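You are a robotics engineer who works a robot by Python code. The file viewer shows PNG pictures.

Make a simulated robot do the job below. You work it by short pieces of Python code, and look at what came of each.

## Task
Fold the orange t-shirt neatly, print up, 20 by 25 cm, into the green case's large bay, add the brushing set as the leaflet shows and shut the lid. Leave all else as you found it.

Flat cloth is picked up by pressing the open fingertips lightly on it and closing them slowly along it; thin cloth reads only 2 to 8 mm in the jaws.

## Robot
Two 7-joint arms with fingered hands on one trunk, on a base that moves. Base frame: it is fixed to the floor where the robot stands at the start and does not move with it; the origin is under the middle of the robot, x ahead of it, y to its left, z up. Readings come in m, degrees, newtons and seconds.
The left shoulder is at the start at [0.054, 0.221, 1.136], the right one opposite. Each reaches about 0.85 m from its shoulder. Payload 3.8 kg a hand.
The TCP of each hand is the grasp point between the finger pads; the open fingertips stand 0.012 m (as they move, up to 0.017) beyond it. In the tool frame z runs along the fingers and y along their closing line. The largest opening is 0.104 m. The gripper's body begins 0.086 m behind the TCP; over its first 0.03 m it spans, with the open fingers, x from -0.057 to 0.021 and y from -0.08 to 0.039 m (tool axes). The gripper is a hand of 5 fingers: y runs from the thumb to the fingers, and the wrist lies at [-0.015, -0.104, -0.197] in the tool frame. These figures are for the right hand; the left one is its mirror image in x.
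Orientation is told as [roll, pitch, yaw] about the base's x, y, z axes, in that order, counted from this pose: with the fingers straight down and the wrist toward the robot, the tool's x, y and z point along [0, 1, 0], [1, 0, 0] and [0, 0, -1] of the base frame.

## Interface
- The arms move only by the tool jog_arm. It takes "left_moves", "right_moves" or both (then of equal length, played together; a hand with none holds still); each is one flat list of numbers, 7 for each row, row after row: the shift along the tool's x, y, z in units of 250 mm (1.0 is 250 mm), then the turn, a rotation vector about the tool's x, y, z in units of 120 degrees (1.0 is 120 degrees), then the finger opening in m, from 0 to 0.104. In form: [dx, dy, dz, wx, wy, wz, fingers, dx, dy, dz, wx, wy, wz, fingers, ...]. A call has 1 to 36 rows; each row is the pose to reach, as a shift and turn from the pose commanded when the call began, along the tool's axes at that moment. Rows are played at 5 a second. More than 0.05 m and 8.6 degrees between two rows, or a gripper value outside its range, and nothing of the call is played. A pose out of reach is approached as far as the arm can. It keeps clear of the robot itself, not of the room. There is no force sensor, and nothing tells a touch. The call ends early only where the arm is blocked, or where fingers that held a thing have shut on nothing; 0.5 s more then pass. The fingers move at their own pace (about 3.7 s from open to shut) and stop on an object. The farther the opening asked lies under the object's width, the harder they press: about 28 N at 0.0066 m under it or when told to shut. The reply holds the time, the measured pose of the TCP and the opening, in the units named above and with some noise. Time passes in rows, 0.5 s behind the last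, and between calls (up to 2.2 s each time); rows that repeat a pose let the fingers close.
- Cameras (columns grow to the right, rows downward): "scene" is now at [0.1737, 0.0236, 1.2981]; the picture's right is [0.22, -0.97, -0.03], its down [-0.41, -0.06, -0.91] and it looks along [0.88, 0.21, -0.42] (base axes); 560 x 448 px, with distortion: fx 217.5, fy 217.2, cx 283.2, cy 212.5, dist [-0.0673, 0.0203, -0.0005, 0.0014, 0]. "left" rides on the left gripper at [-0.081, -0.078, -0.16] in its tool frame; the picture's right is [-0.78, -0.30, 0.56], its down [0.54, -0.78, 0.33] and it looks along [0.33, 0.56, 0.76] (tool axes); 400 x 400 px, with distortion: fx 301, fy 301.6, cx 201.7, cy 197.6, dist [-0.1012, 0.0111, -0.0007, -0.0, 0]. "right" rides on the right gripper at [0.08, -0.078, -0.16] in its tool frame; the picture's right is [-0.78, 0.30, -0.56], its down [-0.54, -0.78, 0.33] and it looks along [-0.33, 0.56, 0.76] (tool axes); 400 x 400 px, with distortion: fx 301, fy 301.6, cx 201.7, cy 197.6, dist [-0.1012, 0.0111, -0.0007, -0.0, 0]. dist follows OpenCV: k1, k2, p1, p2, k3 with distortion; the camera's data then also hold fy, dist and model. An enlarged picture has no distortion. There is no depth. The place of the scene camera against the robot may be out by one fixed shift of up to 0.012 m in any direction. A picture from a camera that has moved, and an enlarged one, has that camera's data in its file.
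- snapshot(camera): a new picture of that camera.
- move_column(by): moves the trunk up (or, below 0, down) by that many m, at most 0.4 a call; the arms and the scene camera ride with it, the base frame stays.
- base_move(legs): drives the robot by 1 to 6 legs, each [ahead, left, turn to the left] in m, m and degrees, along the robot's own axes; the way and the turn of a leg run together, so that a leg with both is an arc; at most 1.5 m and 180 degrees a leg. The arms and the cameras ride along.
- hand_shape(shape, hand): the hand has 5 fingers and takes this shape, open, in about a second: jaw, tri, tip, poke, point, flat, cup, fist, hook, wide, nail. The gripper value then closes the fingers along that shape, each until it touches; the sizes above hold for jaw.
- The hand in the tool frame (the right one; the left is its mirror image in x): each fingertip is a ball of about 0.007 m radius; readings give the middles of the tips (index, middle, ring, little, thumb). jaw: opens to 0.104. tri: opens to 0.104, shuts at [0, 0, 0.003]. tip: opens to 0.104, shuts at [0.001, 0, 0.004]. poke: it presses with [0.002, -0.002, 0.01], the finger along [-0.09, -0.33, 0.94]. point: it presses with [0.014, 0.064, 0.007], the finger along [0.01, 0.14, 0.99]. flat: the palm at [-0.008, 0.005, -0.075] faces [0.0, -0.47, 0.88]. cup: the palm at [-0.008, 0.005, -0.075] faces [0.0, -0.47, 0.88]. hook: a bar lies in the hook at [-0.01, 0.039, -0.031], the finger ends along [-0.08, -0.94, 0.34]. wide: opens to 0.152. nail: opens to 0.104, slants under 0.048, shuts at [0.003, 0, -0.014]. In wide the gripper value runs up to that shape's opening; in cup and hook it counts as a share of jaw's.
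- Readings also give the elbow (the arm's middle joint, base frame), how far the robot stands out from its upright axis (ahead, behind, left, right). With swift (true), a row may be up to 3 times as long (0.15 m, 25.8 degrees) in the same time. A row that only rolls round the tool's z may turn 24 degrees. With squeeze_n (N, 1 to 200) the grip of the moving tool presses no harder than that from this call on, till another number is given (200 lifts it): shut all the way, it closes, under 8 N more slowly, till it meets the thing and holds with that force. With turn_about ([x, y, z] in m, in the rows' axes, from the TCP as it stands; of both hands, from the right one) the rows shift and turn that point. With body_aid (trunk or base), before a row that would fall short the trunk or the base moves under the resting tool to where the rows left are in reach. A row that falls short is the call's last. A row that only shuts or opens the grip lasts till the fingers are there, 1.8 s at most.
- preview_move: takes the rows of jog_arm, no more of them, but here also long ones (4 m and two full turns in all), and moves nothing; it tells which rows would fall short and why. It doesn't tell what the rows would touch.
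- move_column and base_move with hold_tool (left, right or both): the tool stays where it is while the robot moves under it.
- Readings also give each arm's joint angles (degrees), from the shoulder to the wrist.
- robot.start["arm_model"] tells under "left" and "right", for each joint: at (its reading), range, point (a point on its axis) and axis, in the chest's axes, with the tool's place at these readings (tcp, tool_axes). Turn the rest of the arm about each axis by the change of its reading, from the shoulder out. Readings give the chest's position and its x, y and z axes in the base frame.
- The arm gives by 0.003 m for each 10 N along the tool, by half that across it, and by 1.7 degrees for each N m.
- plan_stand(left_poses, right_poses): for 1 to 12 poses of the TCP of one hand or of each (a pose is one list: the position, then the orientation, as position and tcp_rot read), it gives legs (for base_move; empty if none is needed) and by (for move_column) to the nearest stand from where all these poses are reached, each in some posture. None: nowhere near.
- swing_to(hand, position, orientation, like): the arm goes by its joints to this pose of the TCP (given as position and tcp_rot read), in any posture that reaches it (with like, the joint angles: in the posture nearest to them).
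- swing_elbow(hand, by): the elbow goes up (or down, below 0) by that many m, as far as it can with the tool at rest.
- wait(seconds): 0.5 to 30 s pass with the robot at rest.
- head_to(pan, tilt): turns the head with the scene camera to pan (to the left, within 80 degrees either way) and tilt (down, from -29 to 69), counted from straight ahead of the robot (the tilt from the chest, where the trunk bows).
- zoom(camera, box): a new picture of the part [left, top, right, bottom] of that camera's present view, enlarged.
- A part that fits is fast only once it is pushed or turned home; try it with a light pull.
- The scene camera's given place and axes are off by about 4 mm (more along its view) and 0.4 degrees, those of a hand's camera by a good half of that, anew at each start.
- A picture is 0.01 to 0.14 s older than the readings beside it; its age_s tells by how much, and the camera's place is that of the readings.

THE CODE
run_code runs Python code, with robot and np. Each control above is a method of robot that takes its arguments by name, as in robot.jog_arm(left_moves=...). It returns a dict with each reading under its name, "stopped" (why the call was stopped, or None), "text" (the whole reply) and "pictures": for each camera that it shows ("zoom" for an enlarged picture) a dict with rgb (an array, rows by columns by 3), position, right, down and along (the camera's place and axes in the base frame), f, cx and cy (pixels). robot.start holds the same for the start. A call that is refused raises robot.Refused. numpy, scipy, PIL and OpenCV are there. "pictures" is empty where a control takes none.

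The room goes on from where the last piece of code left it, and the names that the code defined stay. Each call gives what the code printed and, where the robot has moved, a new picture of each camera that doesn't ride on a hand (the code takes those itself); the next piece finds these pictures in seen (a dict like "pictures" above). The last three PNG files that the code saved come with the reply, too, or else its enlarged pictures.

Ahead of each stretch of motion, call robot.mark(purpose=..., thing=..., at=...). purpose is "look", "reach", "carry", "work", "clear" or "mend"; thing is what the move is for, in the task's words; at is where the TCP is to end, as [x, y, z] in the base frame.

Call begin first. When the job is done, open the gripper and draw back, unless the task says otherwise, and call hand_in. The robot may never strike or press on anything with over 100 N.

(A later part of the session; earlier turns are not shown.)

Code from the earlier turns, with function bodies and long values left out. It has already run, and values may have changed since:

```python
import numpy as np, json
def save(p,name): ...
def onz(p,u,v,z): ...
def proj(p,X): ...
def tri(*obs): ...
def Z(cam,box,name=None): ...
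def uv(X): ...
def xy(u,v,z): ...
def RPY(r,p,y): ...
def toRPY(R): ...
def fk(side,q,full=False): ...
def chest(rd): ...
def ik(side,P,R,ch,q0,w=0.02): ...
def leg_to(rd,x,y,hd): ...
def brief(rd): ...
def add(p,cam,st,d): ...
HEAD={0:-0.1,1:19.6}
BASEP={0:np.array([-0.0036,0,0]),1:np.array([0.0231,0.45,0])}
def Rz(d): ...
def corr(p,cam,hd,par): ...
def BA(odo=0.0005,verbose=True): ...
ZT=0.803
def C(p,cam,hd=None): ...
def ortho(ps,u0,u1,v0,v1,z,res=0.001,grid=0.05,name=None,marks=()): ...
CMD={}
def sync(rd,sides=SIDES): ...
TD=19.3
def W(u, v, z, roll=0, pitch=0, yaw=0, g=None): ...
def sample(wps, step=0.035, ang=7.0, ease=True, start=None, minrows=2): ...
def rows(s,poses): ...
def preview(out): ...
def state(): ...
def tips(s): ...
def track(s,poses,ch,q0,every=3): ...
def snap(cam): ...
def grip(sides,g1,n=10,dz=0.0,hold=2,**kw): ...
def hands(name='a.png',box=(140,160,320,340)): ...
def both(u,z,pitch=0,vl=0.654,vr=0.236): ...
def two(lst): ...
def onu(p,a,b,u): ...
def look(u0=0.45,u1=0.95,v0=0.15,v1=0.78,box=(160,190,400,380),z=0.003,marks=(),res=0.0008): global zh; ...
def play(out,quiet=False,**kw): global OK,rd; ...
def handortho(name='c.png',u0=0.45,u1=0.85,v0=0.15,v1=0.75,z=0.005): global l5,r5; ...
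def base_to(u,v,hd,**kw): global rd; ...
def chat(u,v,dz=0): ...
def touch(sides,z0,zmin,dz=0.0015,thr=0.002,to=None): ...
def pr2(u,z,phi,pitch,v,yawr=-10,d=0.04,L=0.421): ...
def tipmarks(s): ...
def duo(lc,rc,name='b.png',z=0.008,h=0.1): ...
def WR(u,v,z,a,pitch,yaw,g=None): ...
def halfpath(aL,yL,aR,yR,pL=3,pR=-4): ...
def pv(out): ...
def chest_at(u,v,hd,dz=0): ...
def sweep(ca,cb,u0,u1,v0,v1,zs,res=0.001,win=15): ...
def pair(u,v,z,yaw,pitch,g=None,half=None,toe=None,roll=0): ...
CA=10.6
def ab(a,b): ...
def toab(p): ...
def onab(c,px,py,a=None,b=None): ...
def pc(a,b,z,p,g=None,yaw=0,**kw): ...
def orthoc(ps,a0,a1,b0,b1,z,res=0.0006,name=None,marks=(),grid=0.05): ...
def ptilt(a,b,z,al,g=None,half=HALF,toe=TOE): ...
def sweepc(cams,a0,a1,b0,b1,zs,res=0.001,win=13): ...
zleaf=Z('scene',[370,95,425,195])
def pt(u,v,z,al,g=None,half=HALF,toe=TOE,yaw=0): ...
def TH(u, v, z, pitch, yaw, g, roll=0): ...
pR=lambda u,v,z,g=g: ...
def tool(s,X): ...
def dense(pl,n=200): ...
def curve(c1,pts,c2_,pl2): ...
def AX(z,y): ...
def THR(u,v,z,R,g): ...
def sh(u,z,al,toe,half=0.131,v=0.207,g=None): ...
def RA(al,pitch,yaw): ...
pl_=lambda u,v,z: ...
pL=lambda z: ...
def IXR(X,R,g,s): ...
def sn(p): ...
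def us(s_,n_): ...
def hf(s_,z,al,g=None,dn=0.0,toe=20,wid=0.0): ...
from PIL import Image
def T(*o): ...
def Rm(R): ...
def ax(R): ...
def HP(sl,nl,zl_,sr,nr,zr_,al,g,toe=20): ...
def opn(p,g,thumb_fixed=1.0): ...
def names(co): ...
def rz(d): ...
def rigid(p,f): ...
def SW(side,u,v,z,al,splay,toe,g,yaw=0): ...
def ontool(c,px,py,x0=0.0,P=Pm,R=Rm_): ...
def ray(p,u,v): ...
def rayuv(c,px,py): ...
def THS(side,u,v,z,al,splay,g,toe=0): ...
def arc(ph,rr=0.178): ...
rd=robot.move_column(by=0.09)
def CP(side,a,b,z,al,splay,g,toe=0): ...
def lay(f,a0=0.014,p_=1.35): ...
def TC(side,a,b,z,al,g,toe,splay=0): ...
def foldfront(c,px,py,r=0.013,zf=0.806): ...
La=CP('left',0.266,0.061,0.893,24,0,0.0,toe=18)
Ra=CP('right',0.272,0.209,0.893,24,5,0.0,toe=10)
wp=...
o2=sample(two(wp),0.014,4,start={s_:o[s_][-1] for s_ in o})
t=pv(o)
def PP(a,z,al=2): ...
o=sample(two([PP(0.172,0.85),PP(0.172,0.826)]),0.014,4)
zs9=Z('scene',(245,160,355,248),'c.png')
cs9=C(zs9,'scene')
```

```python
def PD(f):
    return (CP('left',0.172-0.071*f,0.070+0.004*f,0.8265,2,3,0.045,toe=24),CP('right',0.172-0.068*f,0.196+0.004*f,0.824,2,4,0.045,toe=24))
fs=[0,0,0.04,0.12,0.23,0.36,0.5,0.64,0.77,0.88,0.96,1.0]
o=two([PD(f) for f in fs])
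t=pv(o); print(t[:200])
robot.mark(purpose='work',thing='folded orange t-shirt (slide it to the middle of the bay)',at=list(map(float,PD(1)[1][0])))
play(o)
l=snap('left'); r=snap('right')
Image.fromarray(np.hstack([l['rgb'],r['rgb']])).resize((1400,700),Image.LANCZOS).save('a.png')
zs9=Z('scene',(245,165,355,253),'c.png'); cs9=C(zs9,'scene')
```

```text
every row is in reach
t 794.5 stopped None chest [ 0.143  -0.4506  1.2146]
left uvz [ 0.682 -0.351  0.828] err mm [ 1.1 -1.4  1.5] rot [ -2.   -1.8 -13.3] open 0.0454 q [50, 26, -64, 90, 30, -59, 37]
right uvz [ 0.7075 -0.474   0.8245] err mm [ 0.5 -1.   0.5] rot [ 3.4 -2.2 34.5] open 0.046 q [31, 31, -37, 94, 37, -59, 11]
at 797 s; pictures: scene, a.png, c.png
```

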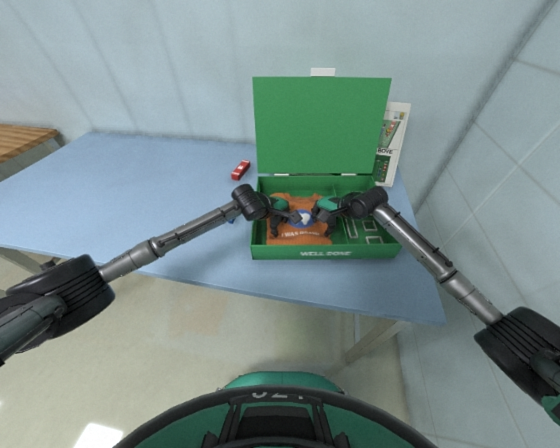

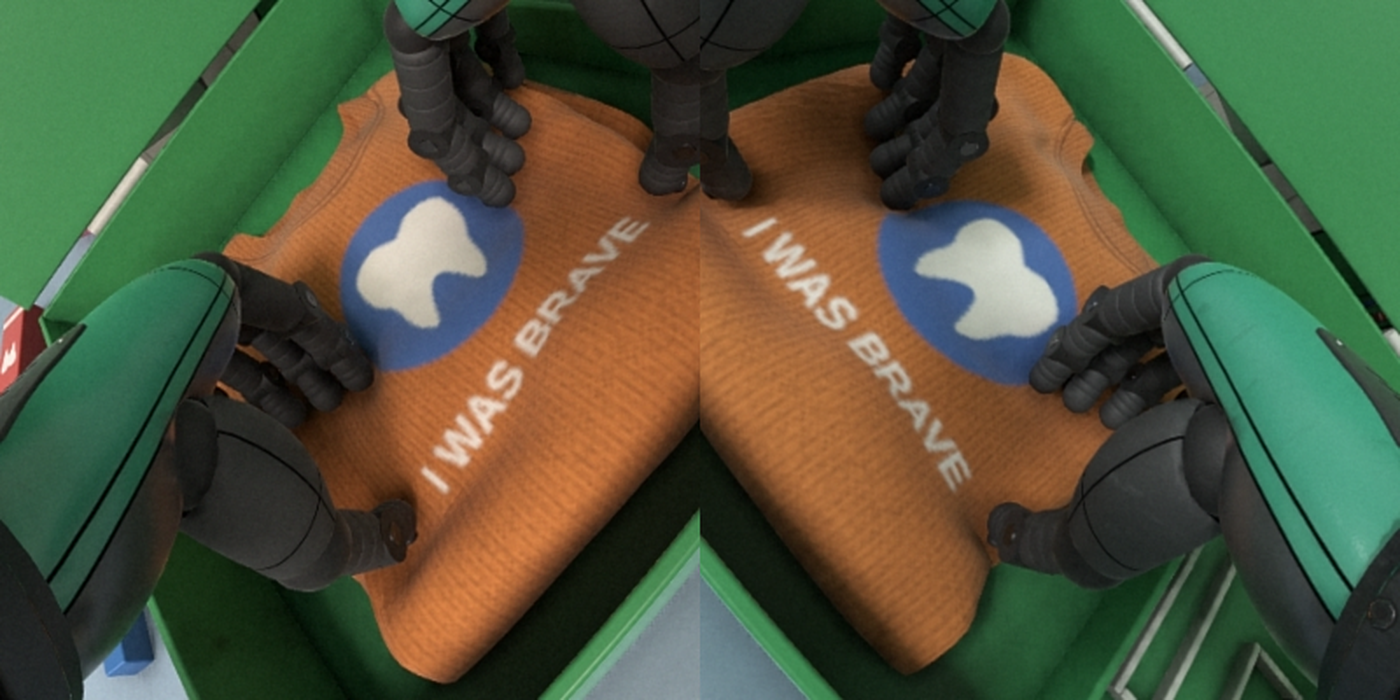

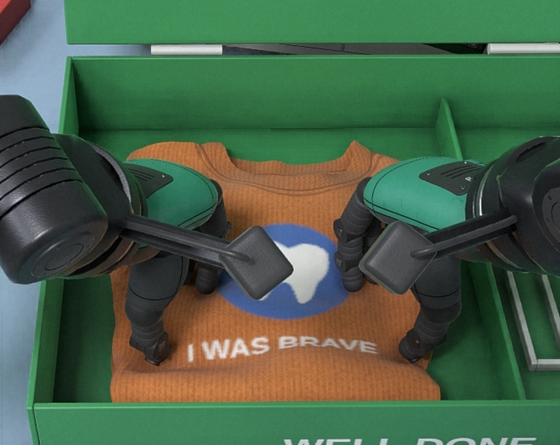

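```python
wp=[(CP('left',0.101,0.074,0.86,2,3,0.045,toe=24),CP('right',0.104,0.200,0.86,2,4,0.045,toe=24)),
    (CP('left',0.10,0.045,0.92,3,4,0.045,toe=24),CP('right',0.10,0.235,0.92,3,5,0.045,toe=24)),
    (CP('left',0.10,-0.01,0.965,4,6,0.045,toe=24),CP('right',0.10,0.285,0.965,4,6,0.045,toe=24))]
o=sample(two(wp),0.022,5)
t=pv(o); print(t[:200])
robot.mark(purpose='clear',thing='folded orange t-shirt',at=list(map(float,wp[-1][1][0])))
play(o)
print(np.round(uv(np.array(rd['right_elbow'])),3),rd['stands out'])
l=snap('left'); r=snap('right'); cl9=C(l,'left'); cr9=C(r,'right')
Image.fromarray(np.hstack([l['rgb'],r['rgb']])).resize((1600,800),Image.LANCZOS).save('a.png')
zs9=Z('scene',(245,165,355,253),'c.png'); cs9=C(zs9,'scene')
orthoc([cs9],-0.02,0.31,-0.02,0.30,0.828,name='b.png')
```

```text
every row is in reach
t 800.8 stopped None chest [ 0.1433 -0.4506  1.2153]
left uvz [ 0.6649 -0.2692  0.9658] err mm [ 0.4 -1.9  0.8] rot [ -4.3  -3.6 -13.3] open 0.0437 q [55, 42, -52, 107, 48, -68, 31]
right uvz [ 0.7188 -0.5581  0.965 ] err mm [ 0.1 -0.9  0. ] rot [ 4.7 -3.7 34.5] open 0.0445 q [36, 44, -23, 105, 55, -72, 7]
[ 0.388 -0.829  1.039] [0.61, 0.37, 0.48, 0.49]
at 801 s; pictures: scene, a.png, c.png, b.png
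```

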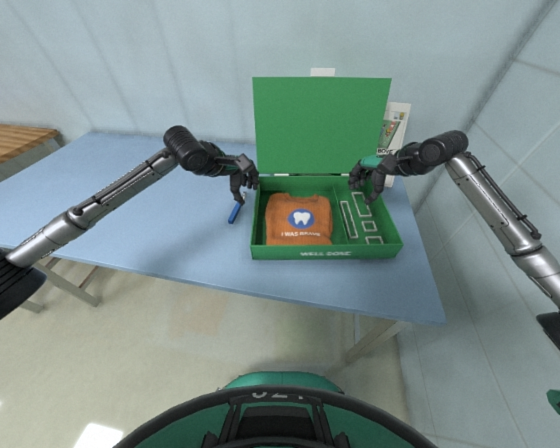

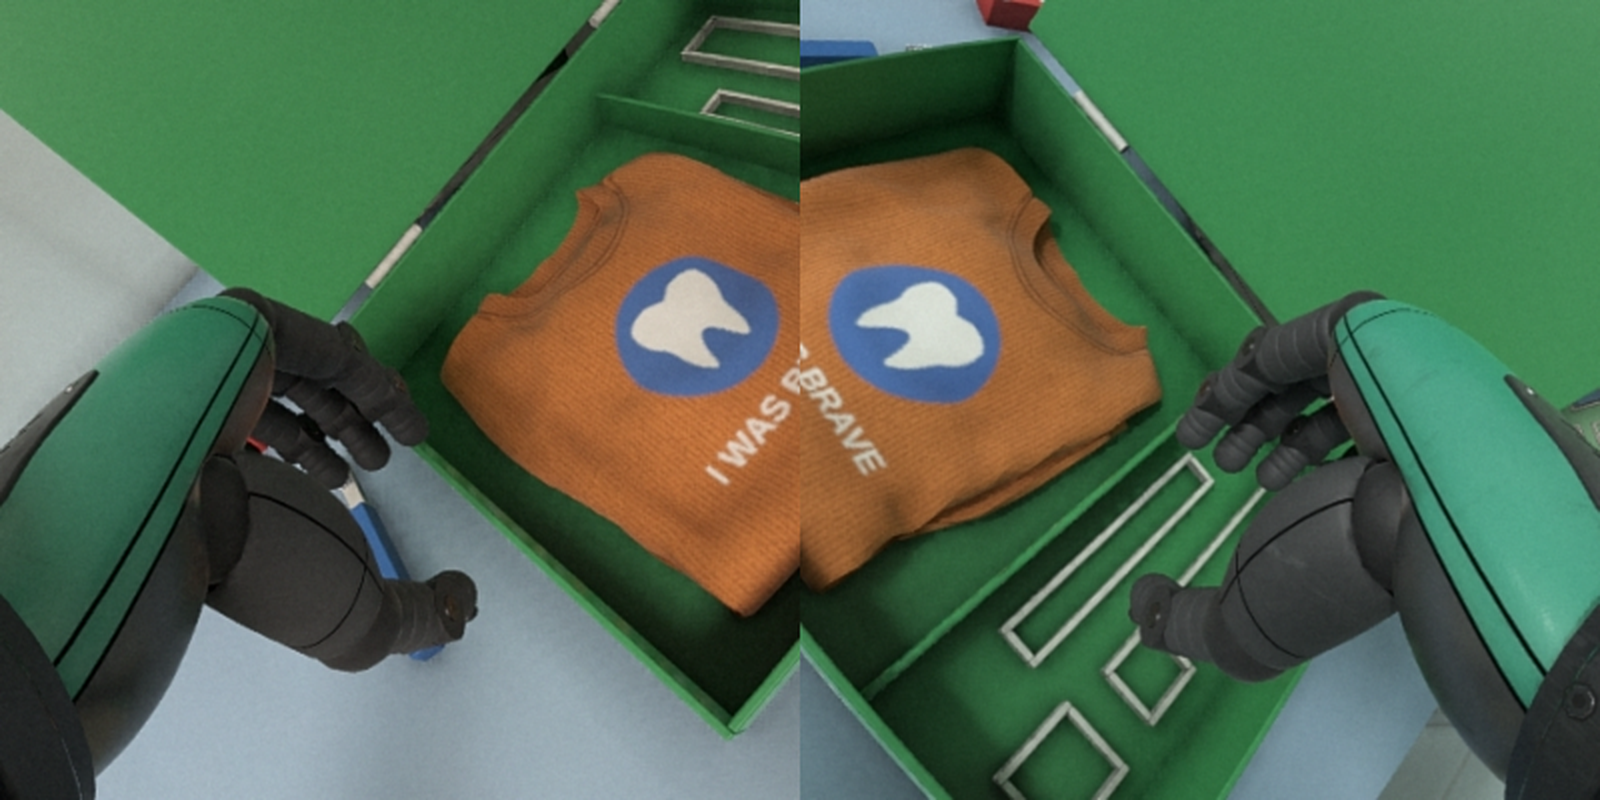

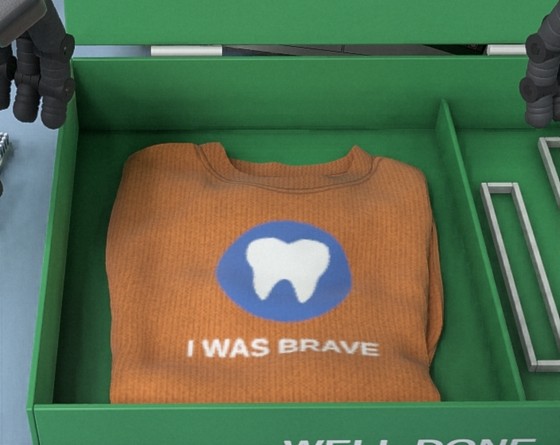

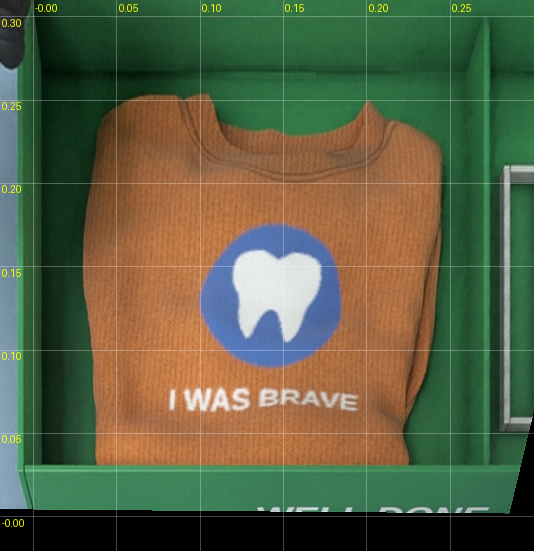

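```python
for nm,o_ in dict(ntL=((cl9,487/2,294/2),(cr9,250/2,205/2)),ntR=((cl9,580/2,190/2),(cr9,345/2,327/2)),notch=((cl9,660/2,303/2),(cr9,158/2,318/2)),crotch=((cl9,706/2,329/2),(cr9,113/2,330/2))).items():
    X,e=tri(*o_); p=toab(uv(X)); print(nm,np.round(p,4),np.round(e,4))
for z_ in (0.812,0.82,0.83):
    print(z_,'FL',np.round(toab(uv(onz(cl9,745/2,615/2,z_))),3),'front',np.round(toab(uv(onz(cl9,798/2,572/2,z_))),3),'FR',np.round(toab(uv(onz(cr9,20/2,592/2,z_))),3),'shL',np.round(toab(uv(onz(cl9,440/2,372/2,z_))),3),'shR',np.round(toab(uv(onz(cr9,362/2,398/2,z_))),3),'Lmid',np.round(toab(uv(onz(cl9,560/2,495/2,z_))),3),'Rmid',np.round(toab(uv(onz(cr9,200/2,510/2,z_))),3))
Z('left',(300,230,400,330),'a.png'); Z('right',(0,220,100,320),'b.png');
```

```text
ntL [0.2544 0.1    0.8326] [0.0013 0.0013]
ntR [0.2641 0.2011 0.8165] [0.0008 0.0008]
notch [0.1502 0.143  0.8338] [0.0009 0.0009]
crotch [0.121  0.1398 0.8377] [0.0013 0.0013]
0.812 FL [0.029 0.039 0.812] front [0.024 0.069 0.812] FR [0.019 0.219 0.812] shL [0.258 0.043 0.812] shR [0.24  0.246 0.812] Lmid [0.135 0.029 0.812] Rmid [0.107 0.239 0.812]
0.82 FL [0.028 0.039 0.82 ] front [0.023 0.067 0.82 ] FR [0.018 0.22  0.82 ] shL [0.251 0.042 0.82 ] shR [0.234 0.247 0.82 ] Lmid [0.132 0.029 0.82 ] Rmid [0.104 0.24  0.82 ]
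0.83 FL [0.027 0.038 0.83 ] front [0.022 0.066 0.83 ] FR [0.017 0.221 0.83 ] shL [0.243 0.041 0.83 ] shR [0.226 0.247 0.83 ] Lmid [0.127 0.028 0.83 ] Rmid [0.101 0.241 0.83 ]
at 801 s; pictures: a.png, b.png
```

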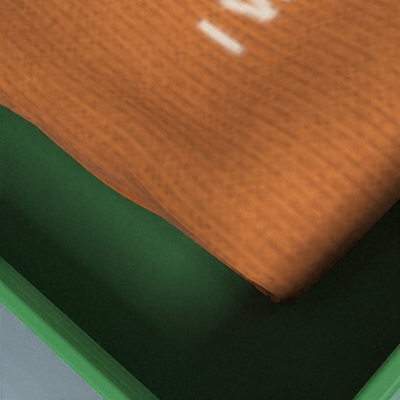

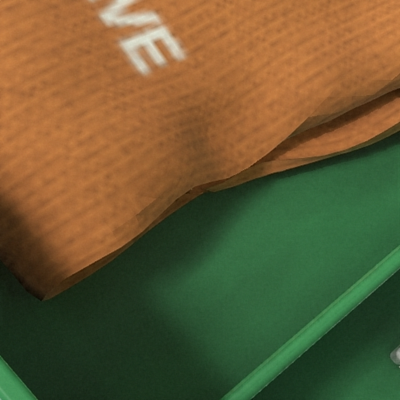

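```python
Image.fromarray(zleaf['rgb']).resize((1120,890),Image.LANCZOS).save('a.png')
Z('scene',(350,95,430,195),'b.png')
Z('scene',(330,180,410,250),'c.png');
```

```text
at 801 s; pictures: a.png, b.png, c.png
```

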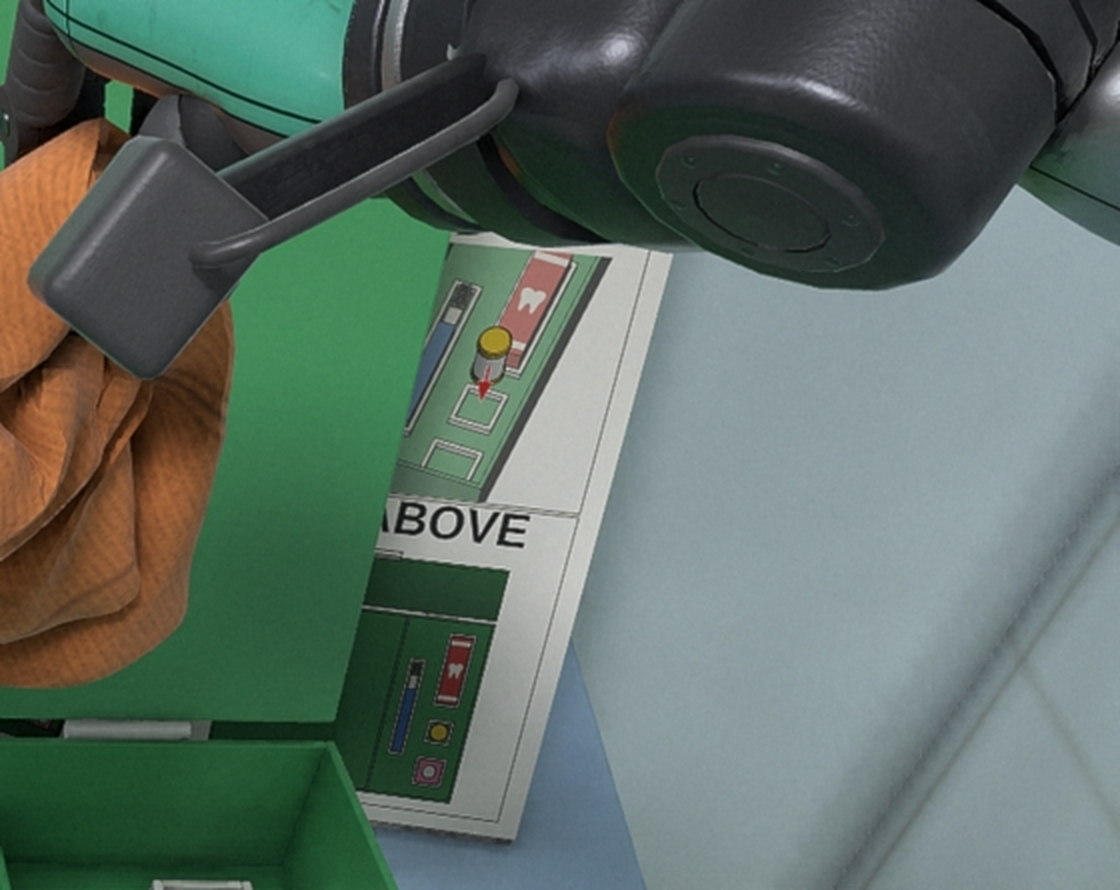

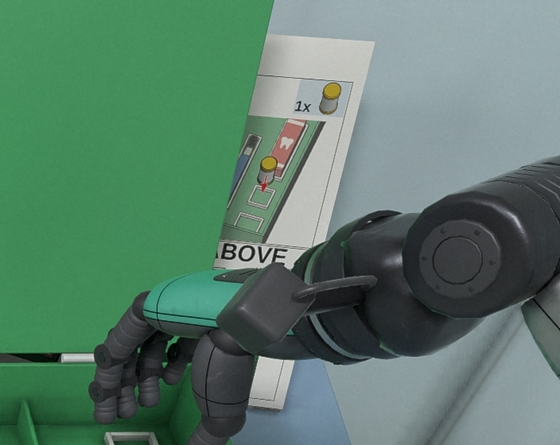

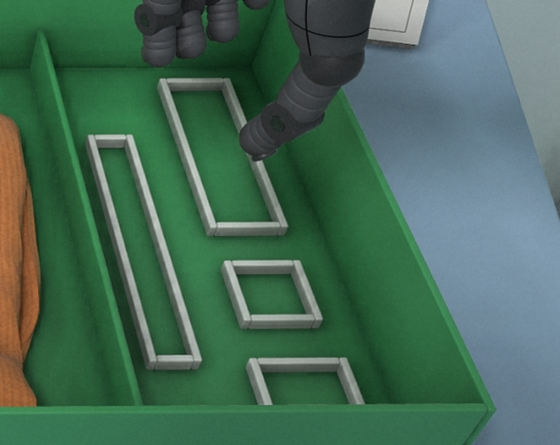

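```python
im=Image.fromarray(zleaf['rgb'])
a1=im.crop((235,115,305,195)).resize((560,640),Image.BICUBIC); a2=im.crop((190,305,260,385)).resize((560,640),Image.BICUBIC)
Image.fromarray(np.hstack([np.array(a1),np.array(a2)])).save('a.png')
Z('scene',(380,115,412,147),'b.png')
Z('scene',(215,145,265,235),'c.png');
```

```text
at 801 s; pictures: a.png, b.png, c.png
```

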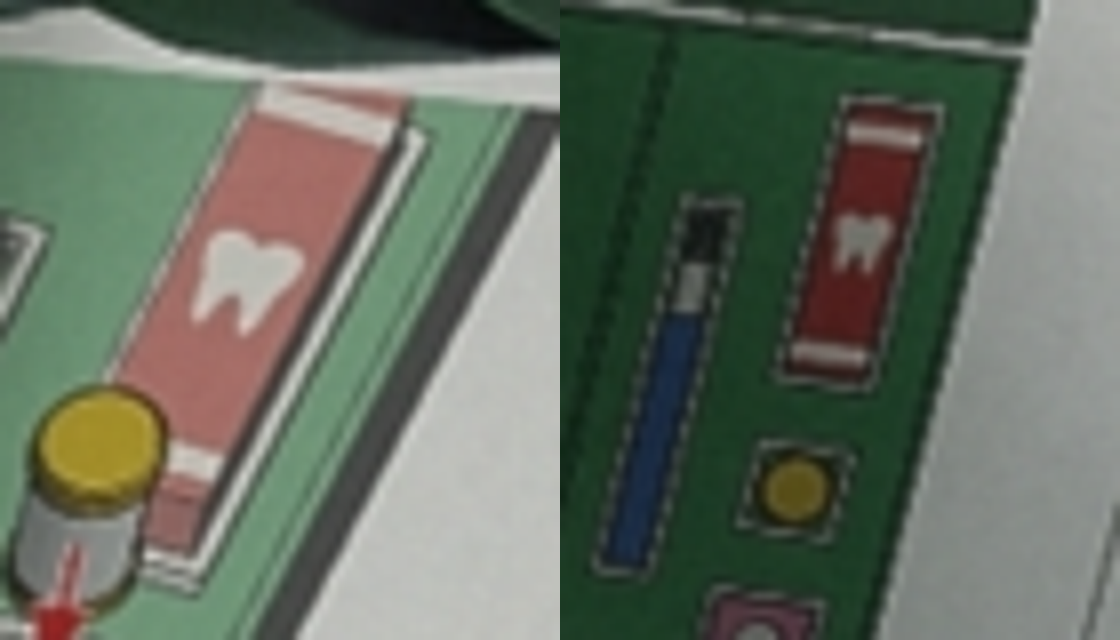

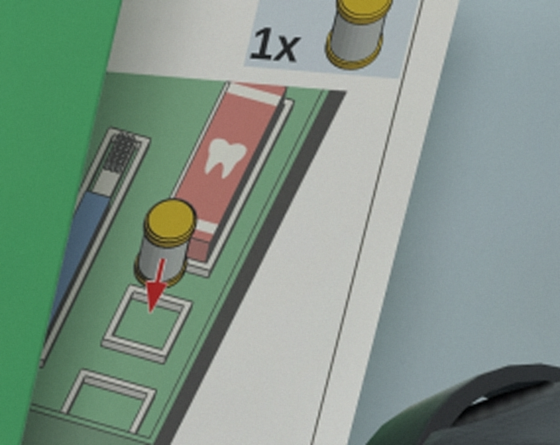

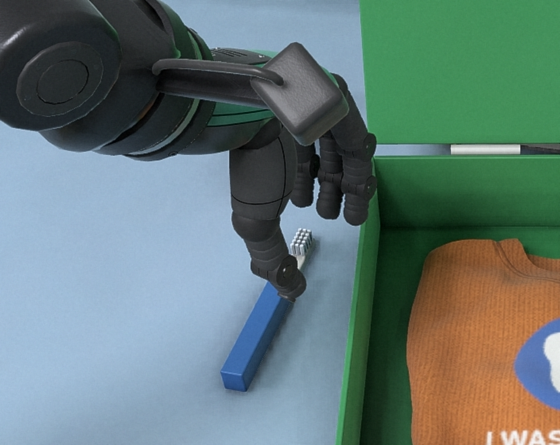

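```python
zrS=Z('right',(70,210,260,400),'a.png'); crS=C(zrS,'right')
zsS=Z('scene',(332,186,396,250),'b.png'); csS=C(zsS,'scene')
zlS=Z('left',(330,0,400,70),'c.png'); clS=C(zlS,'left')
```

```text
at 801 s; pictures: a.png, b.png, c.png
```

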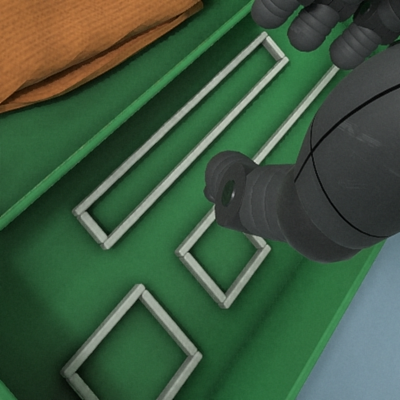

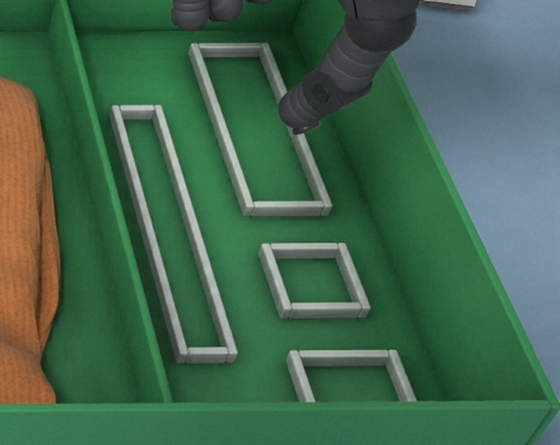

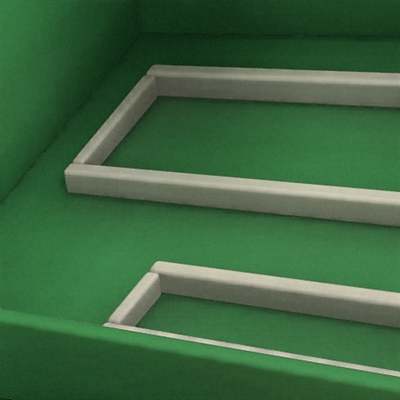

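```python
obs=dict(
 brFL=((crS,72,211),(csS,179,354)), brFR=((crS,106,249),(csS,237,354)), brBL=((crS,265,32),(csS,111,106)), brBR=((crS,289,60),(csS,160,106),(clS,155,262)),
 tiFL=((crS,175,253),(csS,281,310)), tiFR=((crS,226,308),(csS,370,310)), tiBR=((crS,271,250),(csS,344,243)),
 flBL=((crS,141,284),(csS,288,351)), flBR=((crS,202,356),(csS,396,351)),
 paBL=((clS,65,171),(csS,189,44)), paBR=((clS,151,65),(csS,267,44)))
for nm,o_ in obs.items():
    X,e=tri(*o_); p=toab(uv(X)); print(nm,np.round(p,4),np.round(e,4),'| scene at .814',np.round(toab(uv(onz(*[q for q in o_ if q[0] is csS][0],0.814)))[:2],4))
for nm,(px,py) in dict(paFL=(245,208),paFR=(332,208),tiBL=(259,244)).items(): print(nm,np.round(toab(uv(onz(csS,px,py,0.814))),4))
print('flFL',np.round(toab(uv(onz(crS,61,373,0.814))),4),'flBL',np.round(toab(uv(onz(crS,141,284,0.814))),4),'flBR',np.round(toab(uv(onz(crS,202,356,0.814))),4))
```

```text
brFL [0.0661 0.2859 0.8154] [0.0009 0.0009] | scene at .814 [0.0667 0.2872]
brFR [0.0668 0.3113 0.8145] [0.0014 0.0014] | scene at .814 [0.0665 0.3127]
brBL [0.225  0.2865 0.8149] [0.0011 0.0011] | scene at .814 [0.2246 0.2874]
brBR [0.2302 0.3128 0.8097] [0.0015 0.0021 0.0011] | scene at .814 [0.2244 0.3125]
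tiFL [0.0905 0.3376 0.8148] [0.0006 0.0006] | scene at .814 [0.0909 0.3386]
tiFR [0.0932 0.3788 0.8112] [0.0015 0.0015] | scene at .814 [0.0906 0.3788]
tiBR [0.1316 0.3786 0.8132] [0.0009 0.0009] | scene at .814 [0.1307 0.379 ]
flBL [0.0695 0.3356 0.8123] [0.0008 0.0008] | scene at .814 [0.0679 0.3355]
flBR [0.0696 0.3831 0.8115] [0.0013 0.0013] | scene at .814 [0.0675 0.3831]
paBL [0.2804 0.3417 0.8076] [0.0006 0.0006] | scene at .814 [0.2723 0.3383]
paBR [0.2835 0.3857 0.8049] [0.0008 0.0008] | scene at .814 [0.2719 0.38  ]
paFL [0.1533 0.3382 0.814 ]
paFR [0.153  0.3799 0.814 ]
tiBL [0.1304 0.3389 0.814 ]
flFL [0.022  0.3337 0.814 ] flBL [0.0694 0.3345 0.814 ] flBR [0.0694 0.3808 0.814 ]
at 801 s; pictures: none, as the robot has not moved
```

```python
SL=dict(brush=(0.1455,0.2995),paste=(0.2126,0.359),timer=(0.1107,0.3587),floss=(0.0447,0.359))
def LH(u,v,z,psi,lam=0,sig=0,g=0.04): return SW('left',u,v,z,lam,sig,0,g,yaw=psi)
def LC(a,b,z,psi,lam=0,sig=0,g=0.04): return LH(*ab(a,b),z,psi+CA,lam,sig,g)
def p6(p): return [float(x_) for x_ in list(p[0])+list(toRPY(p[1]))]
PS=dict(brP=LH(0.735,-0.183,0.817,-92),brS=LC(0.125,0.2995,0.826,-90,-5),
 paP=LH(0.949,-0.132,0.823,-90,10,-20),paS=LC(0.2126,0.359,0.828,-90,25,-10),
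 tiP=LH(0.979,-0.262,0.84,-70,25,-10),tiS=LC(0.1107,0.3587,0.845,-80,25,-10),
 flP=LH(1.063,-0.233,0.82,-70,18,-25),flS=LC(0.0447,0.359,0.826,-90,18,-25))
for ks in (['brP','brS'],['paP'],['tiP'],['flP'],['paS','tiS','flS'],list(PS)):
    r_p=robot.plan_stand(left_poses=[p6(PS[k_]) for k_ in ks]); print(ks,r_p['text'][:300].replace('\n',' | '))
print(BASEP)
print(ik('left',CMD['left'][0],CMD['left'][1],chest(rd),np.array(rd['left_joint angles'])))
print(chest(rd), chest_at(0.1493,-0.4492,29.1))
am=robot.start['arm_model']['left']; print(am['range']); print(np.round(am['point'],3))
```

```text
['brP', 'brS'] legs: [[0.075, -0.075, 0.0]] | by: -0.2
['paP'] legs: [[0.15, 0.075, 0.0], [0.0, 0.0, -15.0]] | by: -0.2
['tiP'] legs: [[0.15, 0.0, 0.0], [0.0, 0.0, -15.0]] | by: -0.2
['flP'] legs: [[0.15, 0.075, 0.0], [0.0, 0.0, -30.0]] | by: -0.2
['paS', 'tiS', 'flS'] legs: [[0.075, 0.0, 0.0], [0.0, 0.0, -15.0]] | by: -0.2
['brP', 'brS', 'paP', 'paS', 'tiP', 'tiS', 'flP', 'flS'] legs: [[0.15, 0.075, 0.0], [0.0, 0.0, -30.0]] | by: -0.2
{0: array([-0.0036,  0.    ,  0.    ]), 1: array([0.0231, 0.45  , 0.    ])}
(array([ 54.796 ,  42.0772, -52.1713, 106.9277,  48.5175, -67.7803,
        30.7541]), np.float64(1.636950027599285e-08), np.float64(9.869387886499882e-06))
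(array([ 0.2842, -0.3779,  1.2153]), array([[ 0.8711, -0.4865,  0.0675],
       [ 0.485 ,  0.8737,  0.0375],
       [-0.0772,  0.0001,  0.997 ]])) (array([ 0.2841, -0.3776,  1.2153]), array([[ 0.8711, -0.4865,  0.0675],
       [ 0.485 ,  0.8737,  0.0375],
       [-0.0772,  0.0001,  0.997 ]]))
[[-66.0, 170.0], [-23.0, 147.0], [-147.0, 147.0], [2.0, 144.0], [-164.0, 164.0], [-115.0, 115.0], [-172.0, 172.0]]
[[0.04  0.152 0.   ]
 [0.04  0.221 0.   ]
 [0.091 0.286 0.03 ]
 [0.224 0.417 0.118]
 [0.287 0.374 0.197]
 [0.384 0.236 0.343]
 [0.423 0.236 0.304]]
at 801 s; pictures: scene
```

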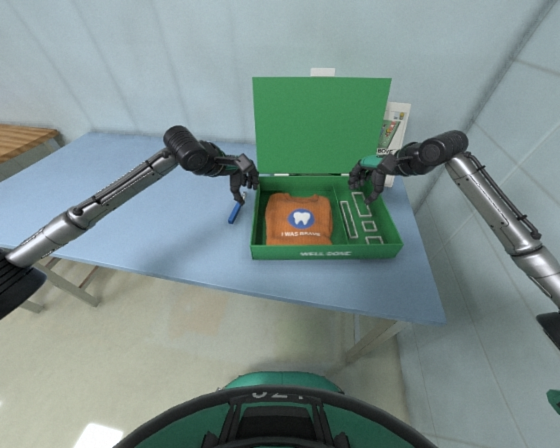

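```python
cur=(0.1493,-0.4492,29.1)
def xf(p,st):
    Q=rz(cur[2]-st[2]); o0=xy(cur[0],cur[1],0); o1=xy(st[0],st[1],0)
    return [o0+Q@(p[0]-o1),Q@p[1],p[2]]
for u_ in (0.19,0.22):
  for v_ in (-0.42,-0.34,-0.26):
    for hd in (-5,-20,-35):
        st=(u_,v_,TD+hd)
        r_p=robot.plan_stand(left_poses=[p6(xf(PS[k_],st)) for k_ in PS])
        print(u_,v_,hd,r_p.get('legs'),r_p.get('by'))
print({k_:v_ for k_,v_ in robot.start.items() if 'chest' in k_})
```

```text
0.19 -0.42 -5 [[0.15, 0.0, 0.0]] -0.2
0.19 -0.42 -20 [[0.075, 0.075, 0.0]] -0.2
0.19 -0.42 -35 [[0.15, 0.15, 0.0]] 0.0
0.19 -0.34 -5 [[0.15, 0.0, 0.0]] -0.2
0.19 -0.34 -20 [[0.075, 0.075, 0.0]] -0.2
0.19 -0.34 -35 [[0.075, 0.075, 0.0]] -0.1
0.19 -0.26 -5 [[0.075, 0.0, 0.0], [0.0, 0.0, -15.0]] -0.2
0.19 -0.26 -20 [[0.075, 0.0, 0.0]] -0.2
0.19 -0.26 -35 [[0.075, 0.075, 0.0]] -0.1
0.22 -0.42 -5 [[0.15, 0.075, 0.0]] -0.1
0.22 -0.42 -20 [[0.075, 0.075, 0.0]] -0.2
0.22 -0.42 -35 [[0.075, 0.075, 0.0]] -0.1
0.22 -0.34 -5 [[0.15, 0.0, 0.0]] -0.1
0.22 -0.34 -20 [[0.075, 0.0, 0.0]] -0.2
0.22 -0.34 -35 [[0.075, 0.075, 0.0]] -0.1
0.22 -0.26 -5 [[0.15, 0.0, 0.0], [0.0, 0.0, -15.0]] -0.1
0.22 -0.26 -20 [[0.075, 0.0, 0.0]] -0.2
0.22 -0.26 -35 [] -0.2
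{'chest position': [0.0144, -0.0001, 1.1421], 'chest axes': [[0.9883, 0.0, -0.1528], [0.0, 1.0, 0.0], [0.1528, 0.0, 0.9883]]}
at 801 s; pictures: scene
```

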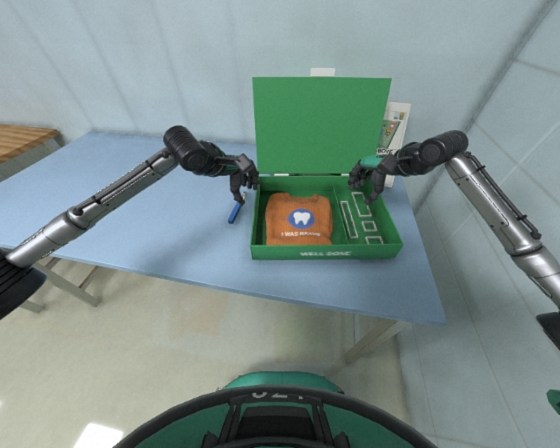

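```python
ST=(0.205,-0.28,TD-35)
ready=xf(LH(0.715,-0.165,1.085,-88,4,0,0.034),ST)
def baserel(side,x_,y_,z,al,yaw,g):
    c_0,s_0=np.cos(np.radians(cur[2]-TD)),np.sin(np.radians(cur[2]-TD))
    return SW(side,cur[0]+c_0*x_-s_0*y_,cur[1]+s_0*x_+c_0*y_,z,al,0,0,g,yaw=cur[2]-TD+yaw)
park=baserel('right',0.36,-0.24,1.06,45,15,0.045)
midL=LH(0.56,-0.15,1.04,-28,4,2,0.04); midR=baserel('right',0.46,-0.22,1.03,22,20,0.045)
o=sample(two([(midL,midR),(ready,park)]),0.035,7)
t=pv(o); print(t[:400],len(o['left']),np.round(uv(ready[0]),3))
if 'every row' in t:
    robot.mark(purpose='reach',thing='toothbrush',at=list(map(float,xy(0.735,-0.183,0.817))))
    play(o)
    print(np.round(uv(np.array(rd['right_elbow'])),3),np.round(uv(np.array(rd['left_elbow'])),3),rd['stands out'])
    zs9=Z('scene',(205,140,275,240),'a.png'); cs9=C(zs9,'scene')
    print(sorted(names(C.__code__)),HEAD)
```

```text
right hand would fall short: row 8, 9, 10, 11, 12, 13 (row 8: joint 4 at its end (1 is at the shoulder); short by 0.008 m and 2.0 degrees; the last pose is in reach with the trunk moved by 0.1 m; with body_aid the robot looks for a place from which the rows are in reach) 13 [ 0.43  -0.008  1.085]
at 801 s; pictures: scene
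```

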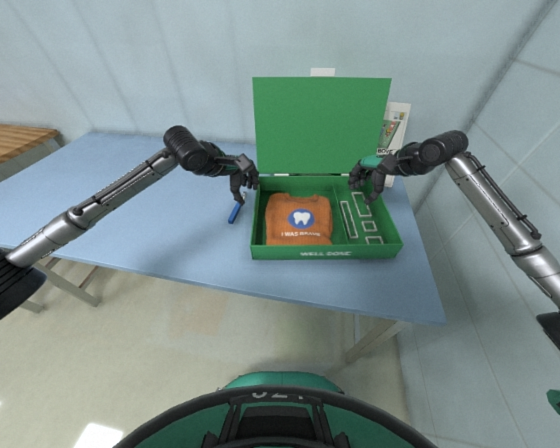

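```python
park=baserel('right',0.44,-0.21,1.04,60,12,0.045)
midR=baserel('right',0.49,-0.21,1.01,30,18,0.045)
o=sample(two([(midL,midR),(ready,park)]),0.035,7)
t=pv(o); print(t[:400],len(o['left']),np.round(uv(ready[0]),3))
if 'every row' in t:
    robot.mark(purpose='reach',thing='toothbrush',at=list(map(float,xy(0.735,-0.183,0.817))))
    play(o)
    print(np.round(uv(np.array(rd['right_elbow'])),3),np.round(uv(np.array(rd['left_elbow'])),3),rd['stands out'])
    zs9=Z('scene',(205,140,275,240),'a.png'); cs9=C(zs9,'scene')
    print(sorted(names(C.__code__)),HEAD)
```

```text
every row is in reach 13 [ 0.43  -0.008  1.085]
t 804.0 stopped None chest [ 0.1435 -0.4504  1.215 ]
left uvz [ 0.4301 -0.0104  1.0856] err mm [-0.  -2.2  0.6] rot [  0.   -4.  -43.4] open 0.0334 q [57, 115, -52, 117, 138, -60, -57]
right uvz [ 0.6186 -0.583   1.0398] err mm [-0.1 -1.8 -0.2] rot [ -0.2 -59.9  21.9] open 0.0445 q [-29, 25, 8, 143, 6, -11, 19]
[ 0.121 -0.806  0.977] [0.029 0.032 1.289] [0.47, 0.37, 0.56, 0.42]
['PAR', 'corr', 'rd'] {0: -0.1, 1: 19.6}
at 804 s; pictures: scene, a.png
```

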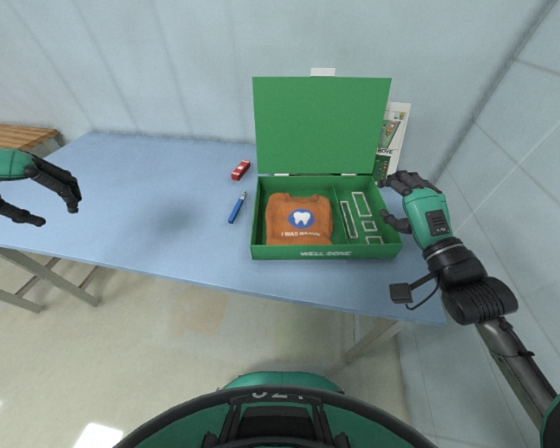

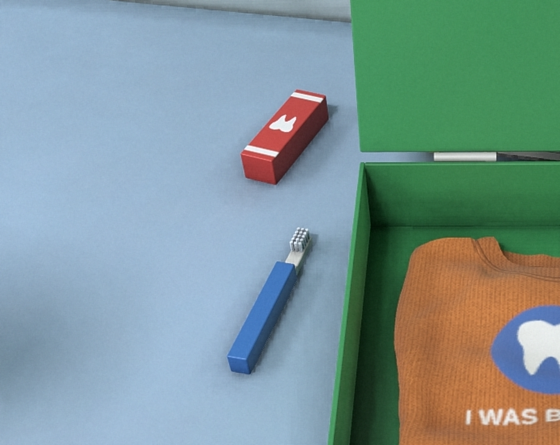

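```python
zb=Z('scene',(220,186,260,228),'a.png'); cb=C(zb,'scene')
zp=Z('scene',(222,152,262,186),'b.png'); cp_=C(zp,'scene')
```

```text
at 804 s; pictures: a.png, b.png
```

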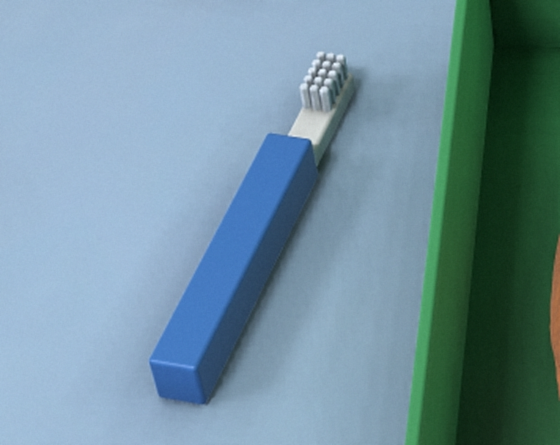

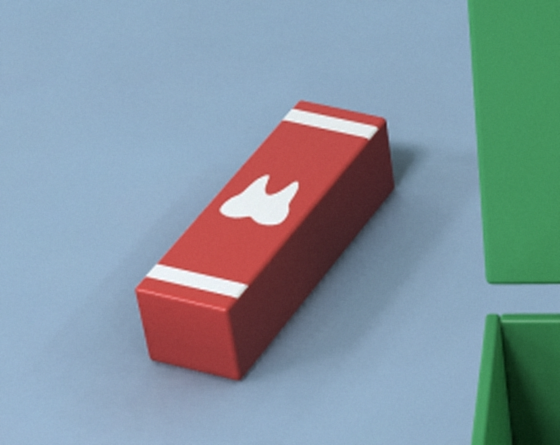

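```python
def hgt(c,pb,pt_):
    B=onz(c,*pb,ZT); o_,d_=ray(c,*pt_)
    s_=((B[:2]-o_[:2])@d_[:2])/(d_[:2]@d_[:2]); return (o_+d_*s_)[2]
hb=hgt(cb,(209,404),(199,368)); hp=hgt(cp_,(242,381),(229,309)); print(hb,hp)
for nm,pp_ in dict(nl=(149,362),nr=(199,368),fl=(268,134),fr=(311,139)).items(): print('brush',nm,np.round(uv(onz(cb,*pp_,hb)),4))
print('head top',np.round(uv(onz(cb,332,54,0.822)),4))
for nm,pp_ in dict(nl=(135,289),nr=(229,309),fl=(299,100),fr=(386,119)).items(): print('paste',nm,np.round(uv(onz(cp_,*pp_,hp)),4))
base_to(*ST)
rd=robot.move_column(by=-0.13); print(rd['stopped']); sync(rd)
rd_h=robot.head_to(pan=25,tilt=30)
state(); print(np.round(uv(np.array(rd['right_elbow'])),3),np.round(uv(np.array(rd['left_elbow'])),3),rd['stands out'],rd['chest axes'])
```

```text
0.8198079932410947 0.8300828422986491
brush nl [ 0.6818 -0.1814  0.8198]
brush nr [ 0.6822 -0.197   0.8198]
brush fl [ 0.7851 -0.1851  0.8198]
brush fr [ 0.7853 -0.1999  0.8198]
head top [ 0.8254 -0.1951  0.822 ]
paste nl [ 0.9038 -0.1146  0.8301]
paste nr [ 0.8993 -0.1456  0.8301]
paste fl [ 1.0108 -0.1326  0.8301]
paste fr [ 1.0052 -0.1636  0.8301]
base [ 0.2066 -0.2849] -16.5 stopped None
None
t 808.8 stopped None chest [ 0.2364 -0.3051  1.0786]
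left uvz [ 0.7151 -0.1752  0.9574] err mm [0. 0. 0.] rot [  0.3  -4.  -88.8] open 0.0334 q [79, 122, -60, 123, 138, -65, -57]
right uvz [ 0.4476 -0.7177  0.8488] err mm [0. 0. 0.] rot [  2.5 -52.6 -26. ] open 0.0445 q [-29, 24, 8, 144, 8, -11, 16]
[-0.061 -0.514  0.855] [0.457 0.13  1.138] [0.48, 0.34, 0.54, 0.41] [[0.9327, -0.2755, -0.2328], [0.2833, 0.959, 0.0], [0.2233, -0.0659, 0.9725]]
at 810 s; pictures: scene
```

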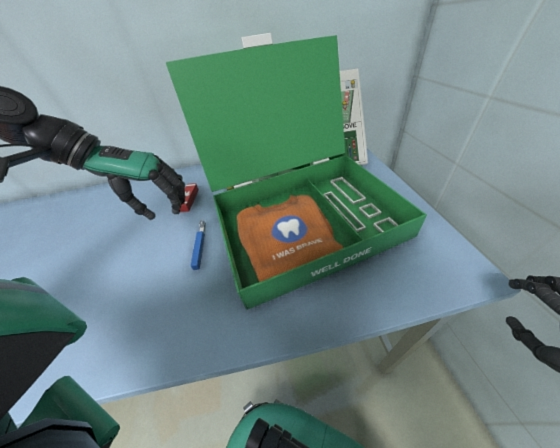

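```python
zs9=Z('scene',(180,130,440,338),'a.png'); cs9=C(zs9,'scene')
zb=Z('scene',(170,210,240,280),'b.png'); cb=C(zb,'scene')
l=snap('left'); cl9=C(l,'left'); Image.fromarray(l['rgb']).resize((800,800),Image.LANCZOS).save('c.png')
```

```text
at 810 s; pictures: a.png, b.png, c.png
```

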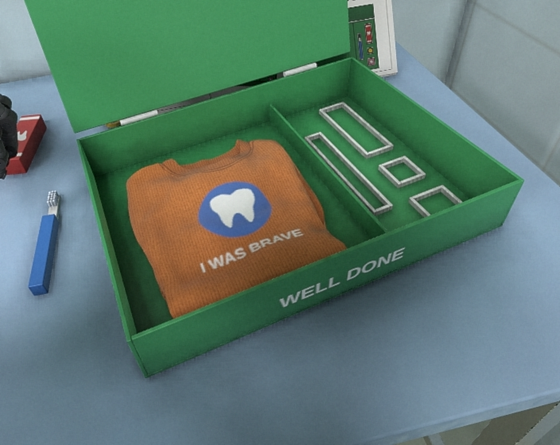

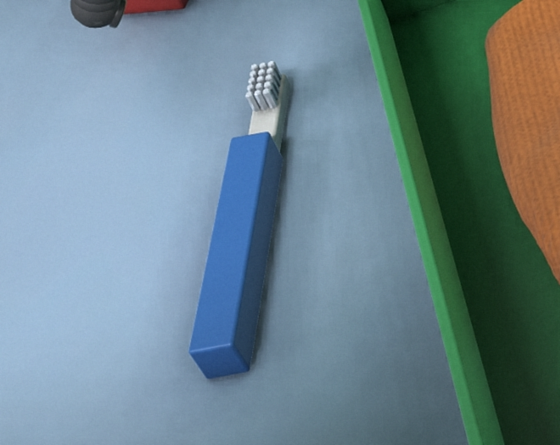

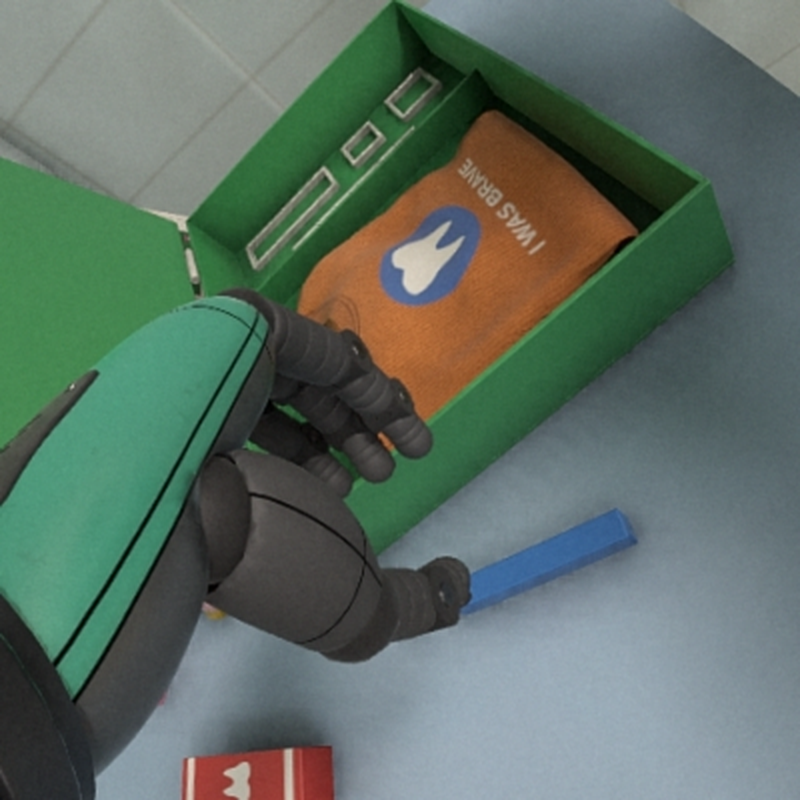

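```python
for nm,(px,py,z_,q) in dict(FLt=(131,339,0.871,(710,180)),FRt=(524,180,0.871,(392,0)),BRt=(352,56,0.871,(187,222)),BLt=(76,139,0.871,None),FLb=(146,377,ZT,(735,260))).items():
    p=uv(onz(cs9,px,py,z_)); s_=''
    if q:
        p2=uv(onz(cl9,q[0]/2,q[1]/2,z_)); X,e=tri((cs9,px,py),(cl9,q[0]/2,q[1]/2)); s_=f'hand {np.round(toab(p2)[:2],4)} tri {np.round(toab(uv(X)),4)} {np.round(e,4)}'
    print(nm,np.round(toab(p)[:2],4),s_)
for nm,pp_ in dict(nl=(190,353),nr=(234,344),fl=(232,137),fr=(269,131)).items(): print('brush',nm,np.round(uv(onz(cb,*pp_,0.8195)),4))
print('hand: nr',np.round(uv(onz(cl9,617/2,508/2,0.8195)),4),'nl',np.round(uv(onz(cl9,633/2,535/2,0.8195)),4))
print(np.round(uv(tri((cb,234,344),(cl9,617/2,508/2))[0]),4))
```

```text
FLt [-0.001  -0.0047] hand [-0.0018 -0.0025] tri [-0.0014 -0.0042  0.8724] [0.0005 0.0005]
FRt [-0.0016  0.3966] hand [-0.0005  0.4009] tri [-0.0006  0.3978  0.8712] [0.0011 0.0011]
BRt [0.2973 0.3986] hand [0.2886 0.3979] tri [0.2872 0.3913 0.8755] [0.0019 0.0019]
BLt [ 0.2962 -0.0084] 
FLb [-0.0009 -0.0071] hand [-0.0021 -0.0021] tri [-0.0016 -0.0057  0.8067] [0.0015 0.0015]
brush nl [ 0.6814 -0.1757  0.8195]
brush nr [ 0.6811 -0.1908  0.8195]
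brush fl [ 0.7852 -0.1792  0.8195]
brush fr [ 0.7843 -0.1942  0.8195]
hand: nr [ 0.6819 -0.1961  0.8195] nl [ 0.6807 -0.1808  0.8195]
[ 0.6798 -0.1934  0.8234]
at 810 s; pictures: none, as the robot has not moved
```

```python
zh_=Z('scene',(90,135,200,223),'a.png'); ch9=C(zh_,'scene')
print(tips('left'))
```

```text
[[ 0.7099 -0.2002  0.955 ]
 [ 0.7268 -0.2004  0.9552]
 [ 0.7434 -0.1998  0.9587]
 [ 0.7588 -0.201   0.971 ]
 [ 0.7145 -0.1495  0.953 ]]
at 810 s; pictures: a.png
```

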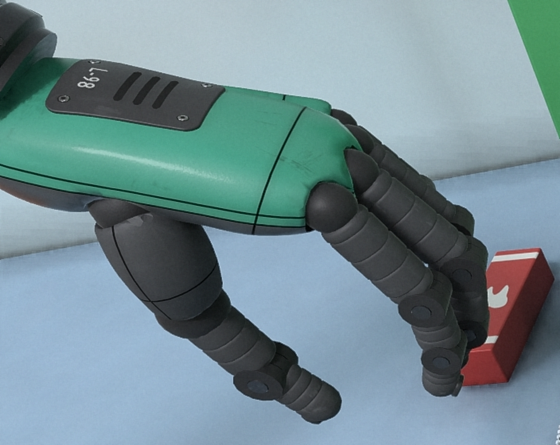

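```python
Pm=np.array(rd['left_position']); Rm_=RPY(*rd['left_tcp_rot'])
for nm,(px,py,x0) in dict(thtip=(318,402,0),thIP=(262,380,0),thIPout=(240,395,0),thprox_out=(190,338,0),thMCPout=(160,328,0),thick_out=(110,275,0),thbase=(92,210,0),ixtip=(442,378,-0.006),ixDIP=(440,358,-0.006),ixDIPout=(463,352,-0.006),ixPIP=(420,310,-0.006),ixPIPout=(443,290,-0.006),ixMCP=(332,205,-0.01),ixMCPout=(355,190,-0.01)).items():
    print(nm,ontool(ch9,px,py,x0,Pm,Rm_)[0])
print(rd['left_fingertips'])
```

```text
thtip [ 0.    -0.03   0.006]
thIP [ 0.    -0.042 -0.011]
thIPout [ 0.    -0.053 -0.007]
thprox_out [ 0.    -0.053 -0.036]
thMCPout [ 0.    -0.059 -0.043]
thick_out [ 0.    -0.059 -0.067]
thbase [ 0.    -0.048 -0.091]
ixtip [-0.006  0.02   0.006]
ixDIP [-0.006  0.024 -0.004]
ixDIPout [-0.006  0.033 -0.004]
ixPIP [-0.006  0.028 -0.026]
ixPIPout [-0.006  0.04  -0.032]
ixMCP [-0.01   0.025 -0.076]
ixMCPout [-0.01   0.035 -0.079]
[[-0.0057, 0.0247, 0.0041], [0.0112, 0.0252, 0.004], [0.0278, 0.0252, 0.0006], [0.0432, 0.0276, -0.0115], [-0.0001, -0.0259, 0.0026]]
at 810 s; pictures: none, as the robot has not moved
```

```python
zl_a=Z('left',(215,235,335,335)); cl_a=C(zl_a,'left'); Image.fromarray(zl_a['rgb']).save('b.png')
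hov=LH(0.745,-0.1905,0.858,-92,-5,0,0.032)
o=sample({'left':[LH(0.738,-0.186,0.90,-91,-2,0,0.032),hov]},0.025,6)
t=pv(o); print(t[:300])
if 'every row' in t:
    play(o); print(np.round(uv(np.array(rd['left_elbow'])),3))
    zl_b=Z('left',(150,130,400,380),'a.png'); cl_b=C(zl_b,'left')
```

```text
every row is in reach
t 811.8 stopped None chest [ 0.237  -0.3052  1.0785]
left uvz [ 0.7451 -0.191   0.8563] err mm [ 0.1 -0.5 -1.7] rot [ -0.3   5.1 -92. ] open 0.0315 q [68, 109, -63, 118, 123, -58, -55]
right uvz [ 0.448  -0.7176  0.8473] err mm [ 0.4  0.1 -1.5] rot [  2.6 -52.5 -26. ] open 0.0445 q [-29, 24, 8, 144, 8, -10, 16]
[0.523 0.111 1.122]
at 812 s; pictures: scene, b.png, a.png
```

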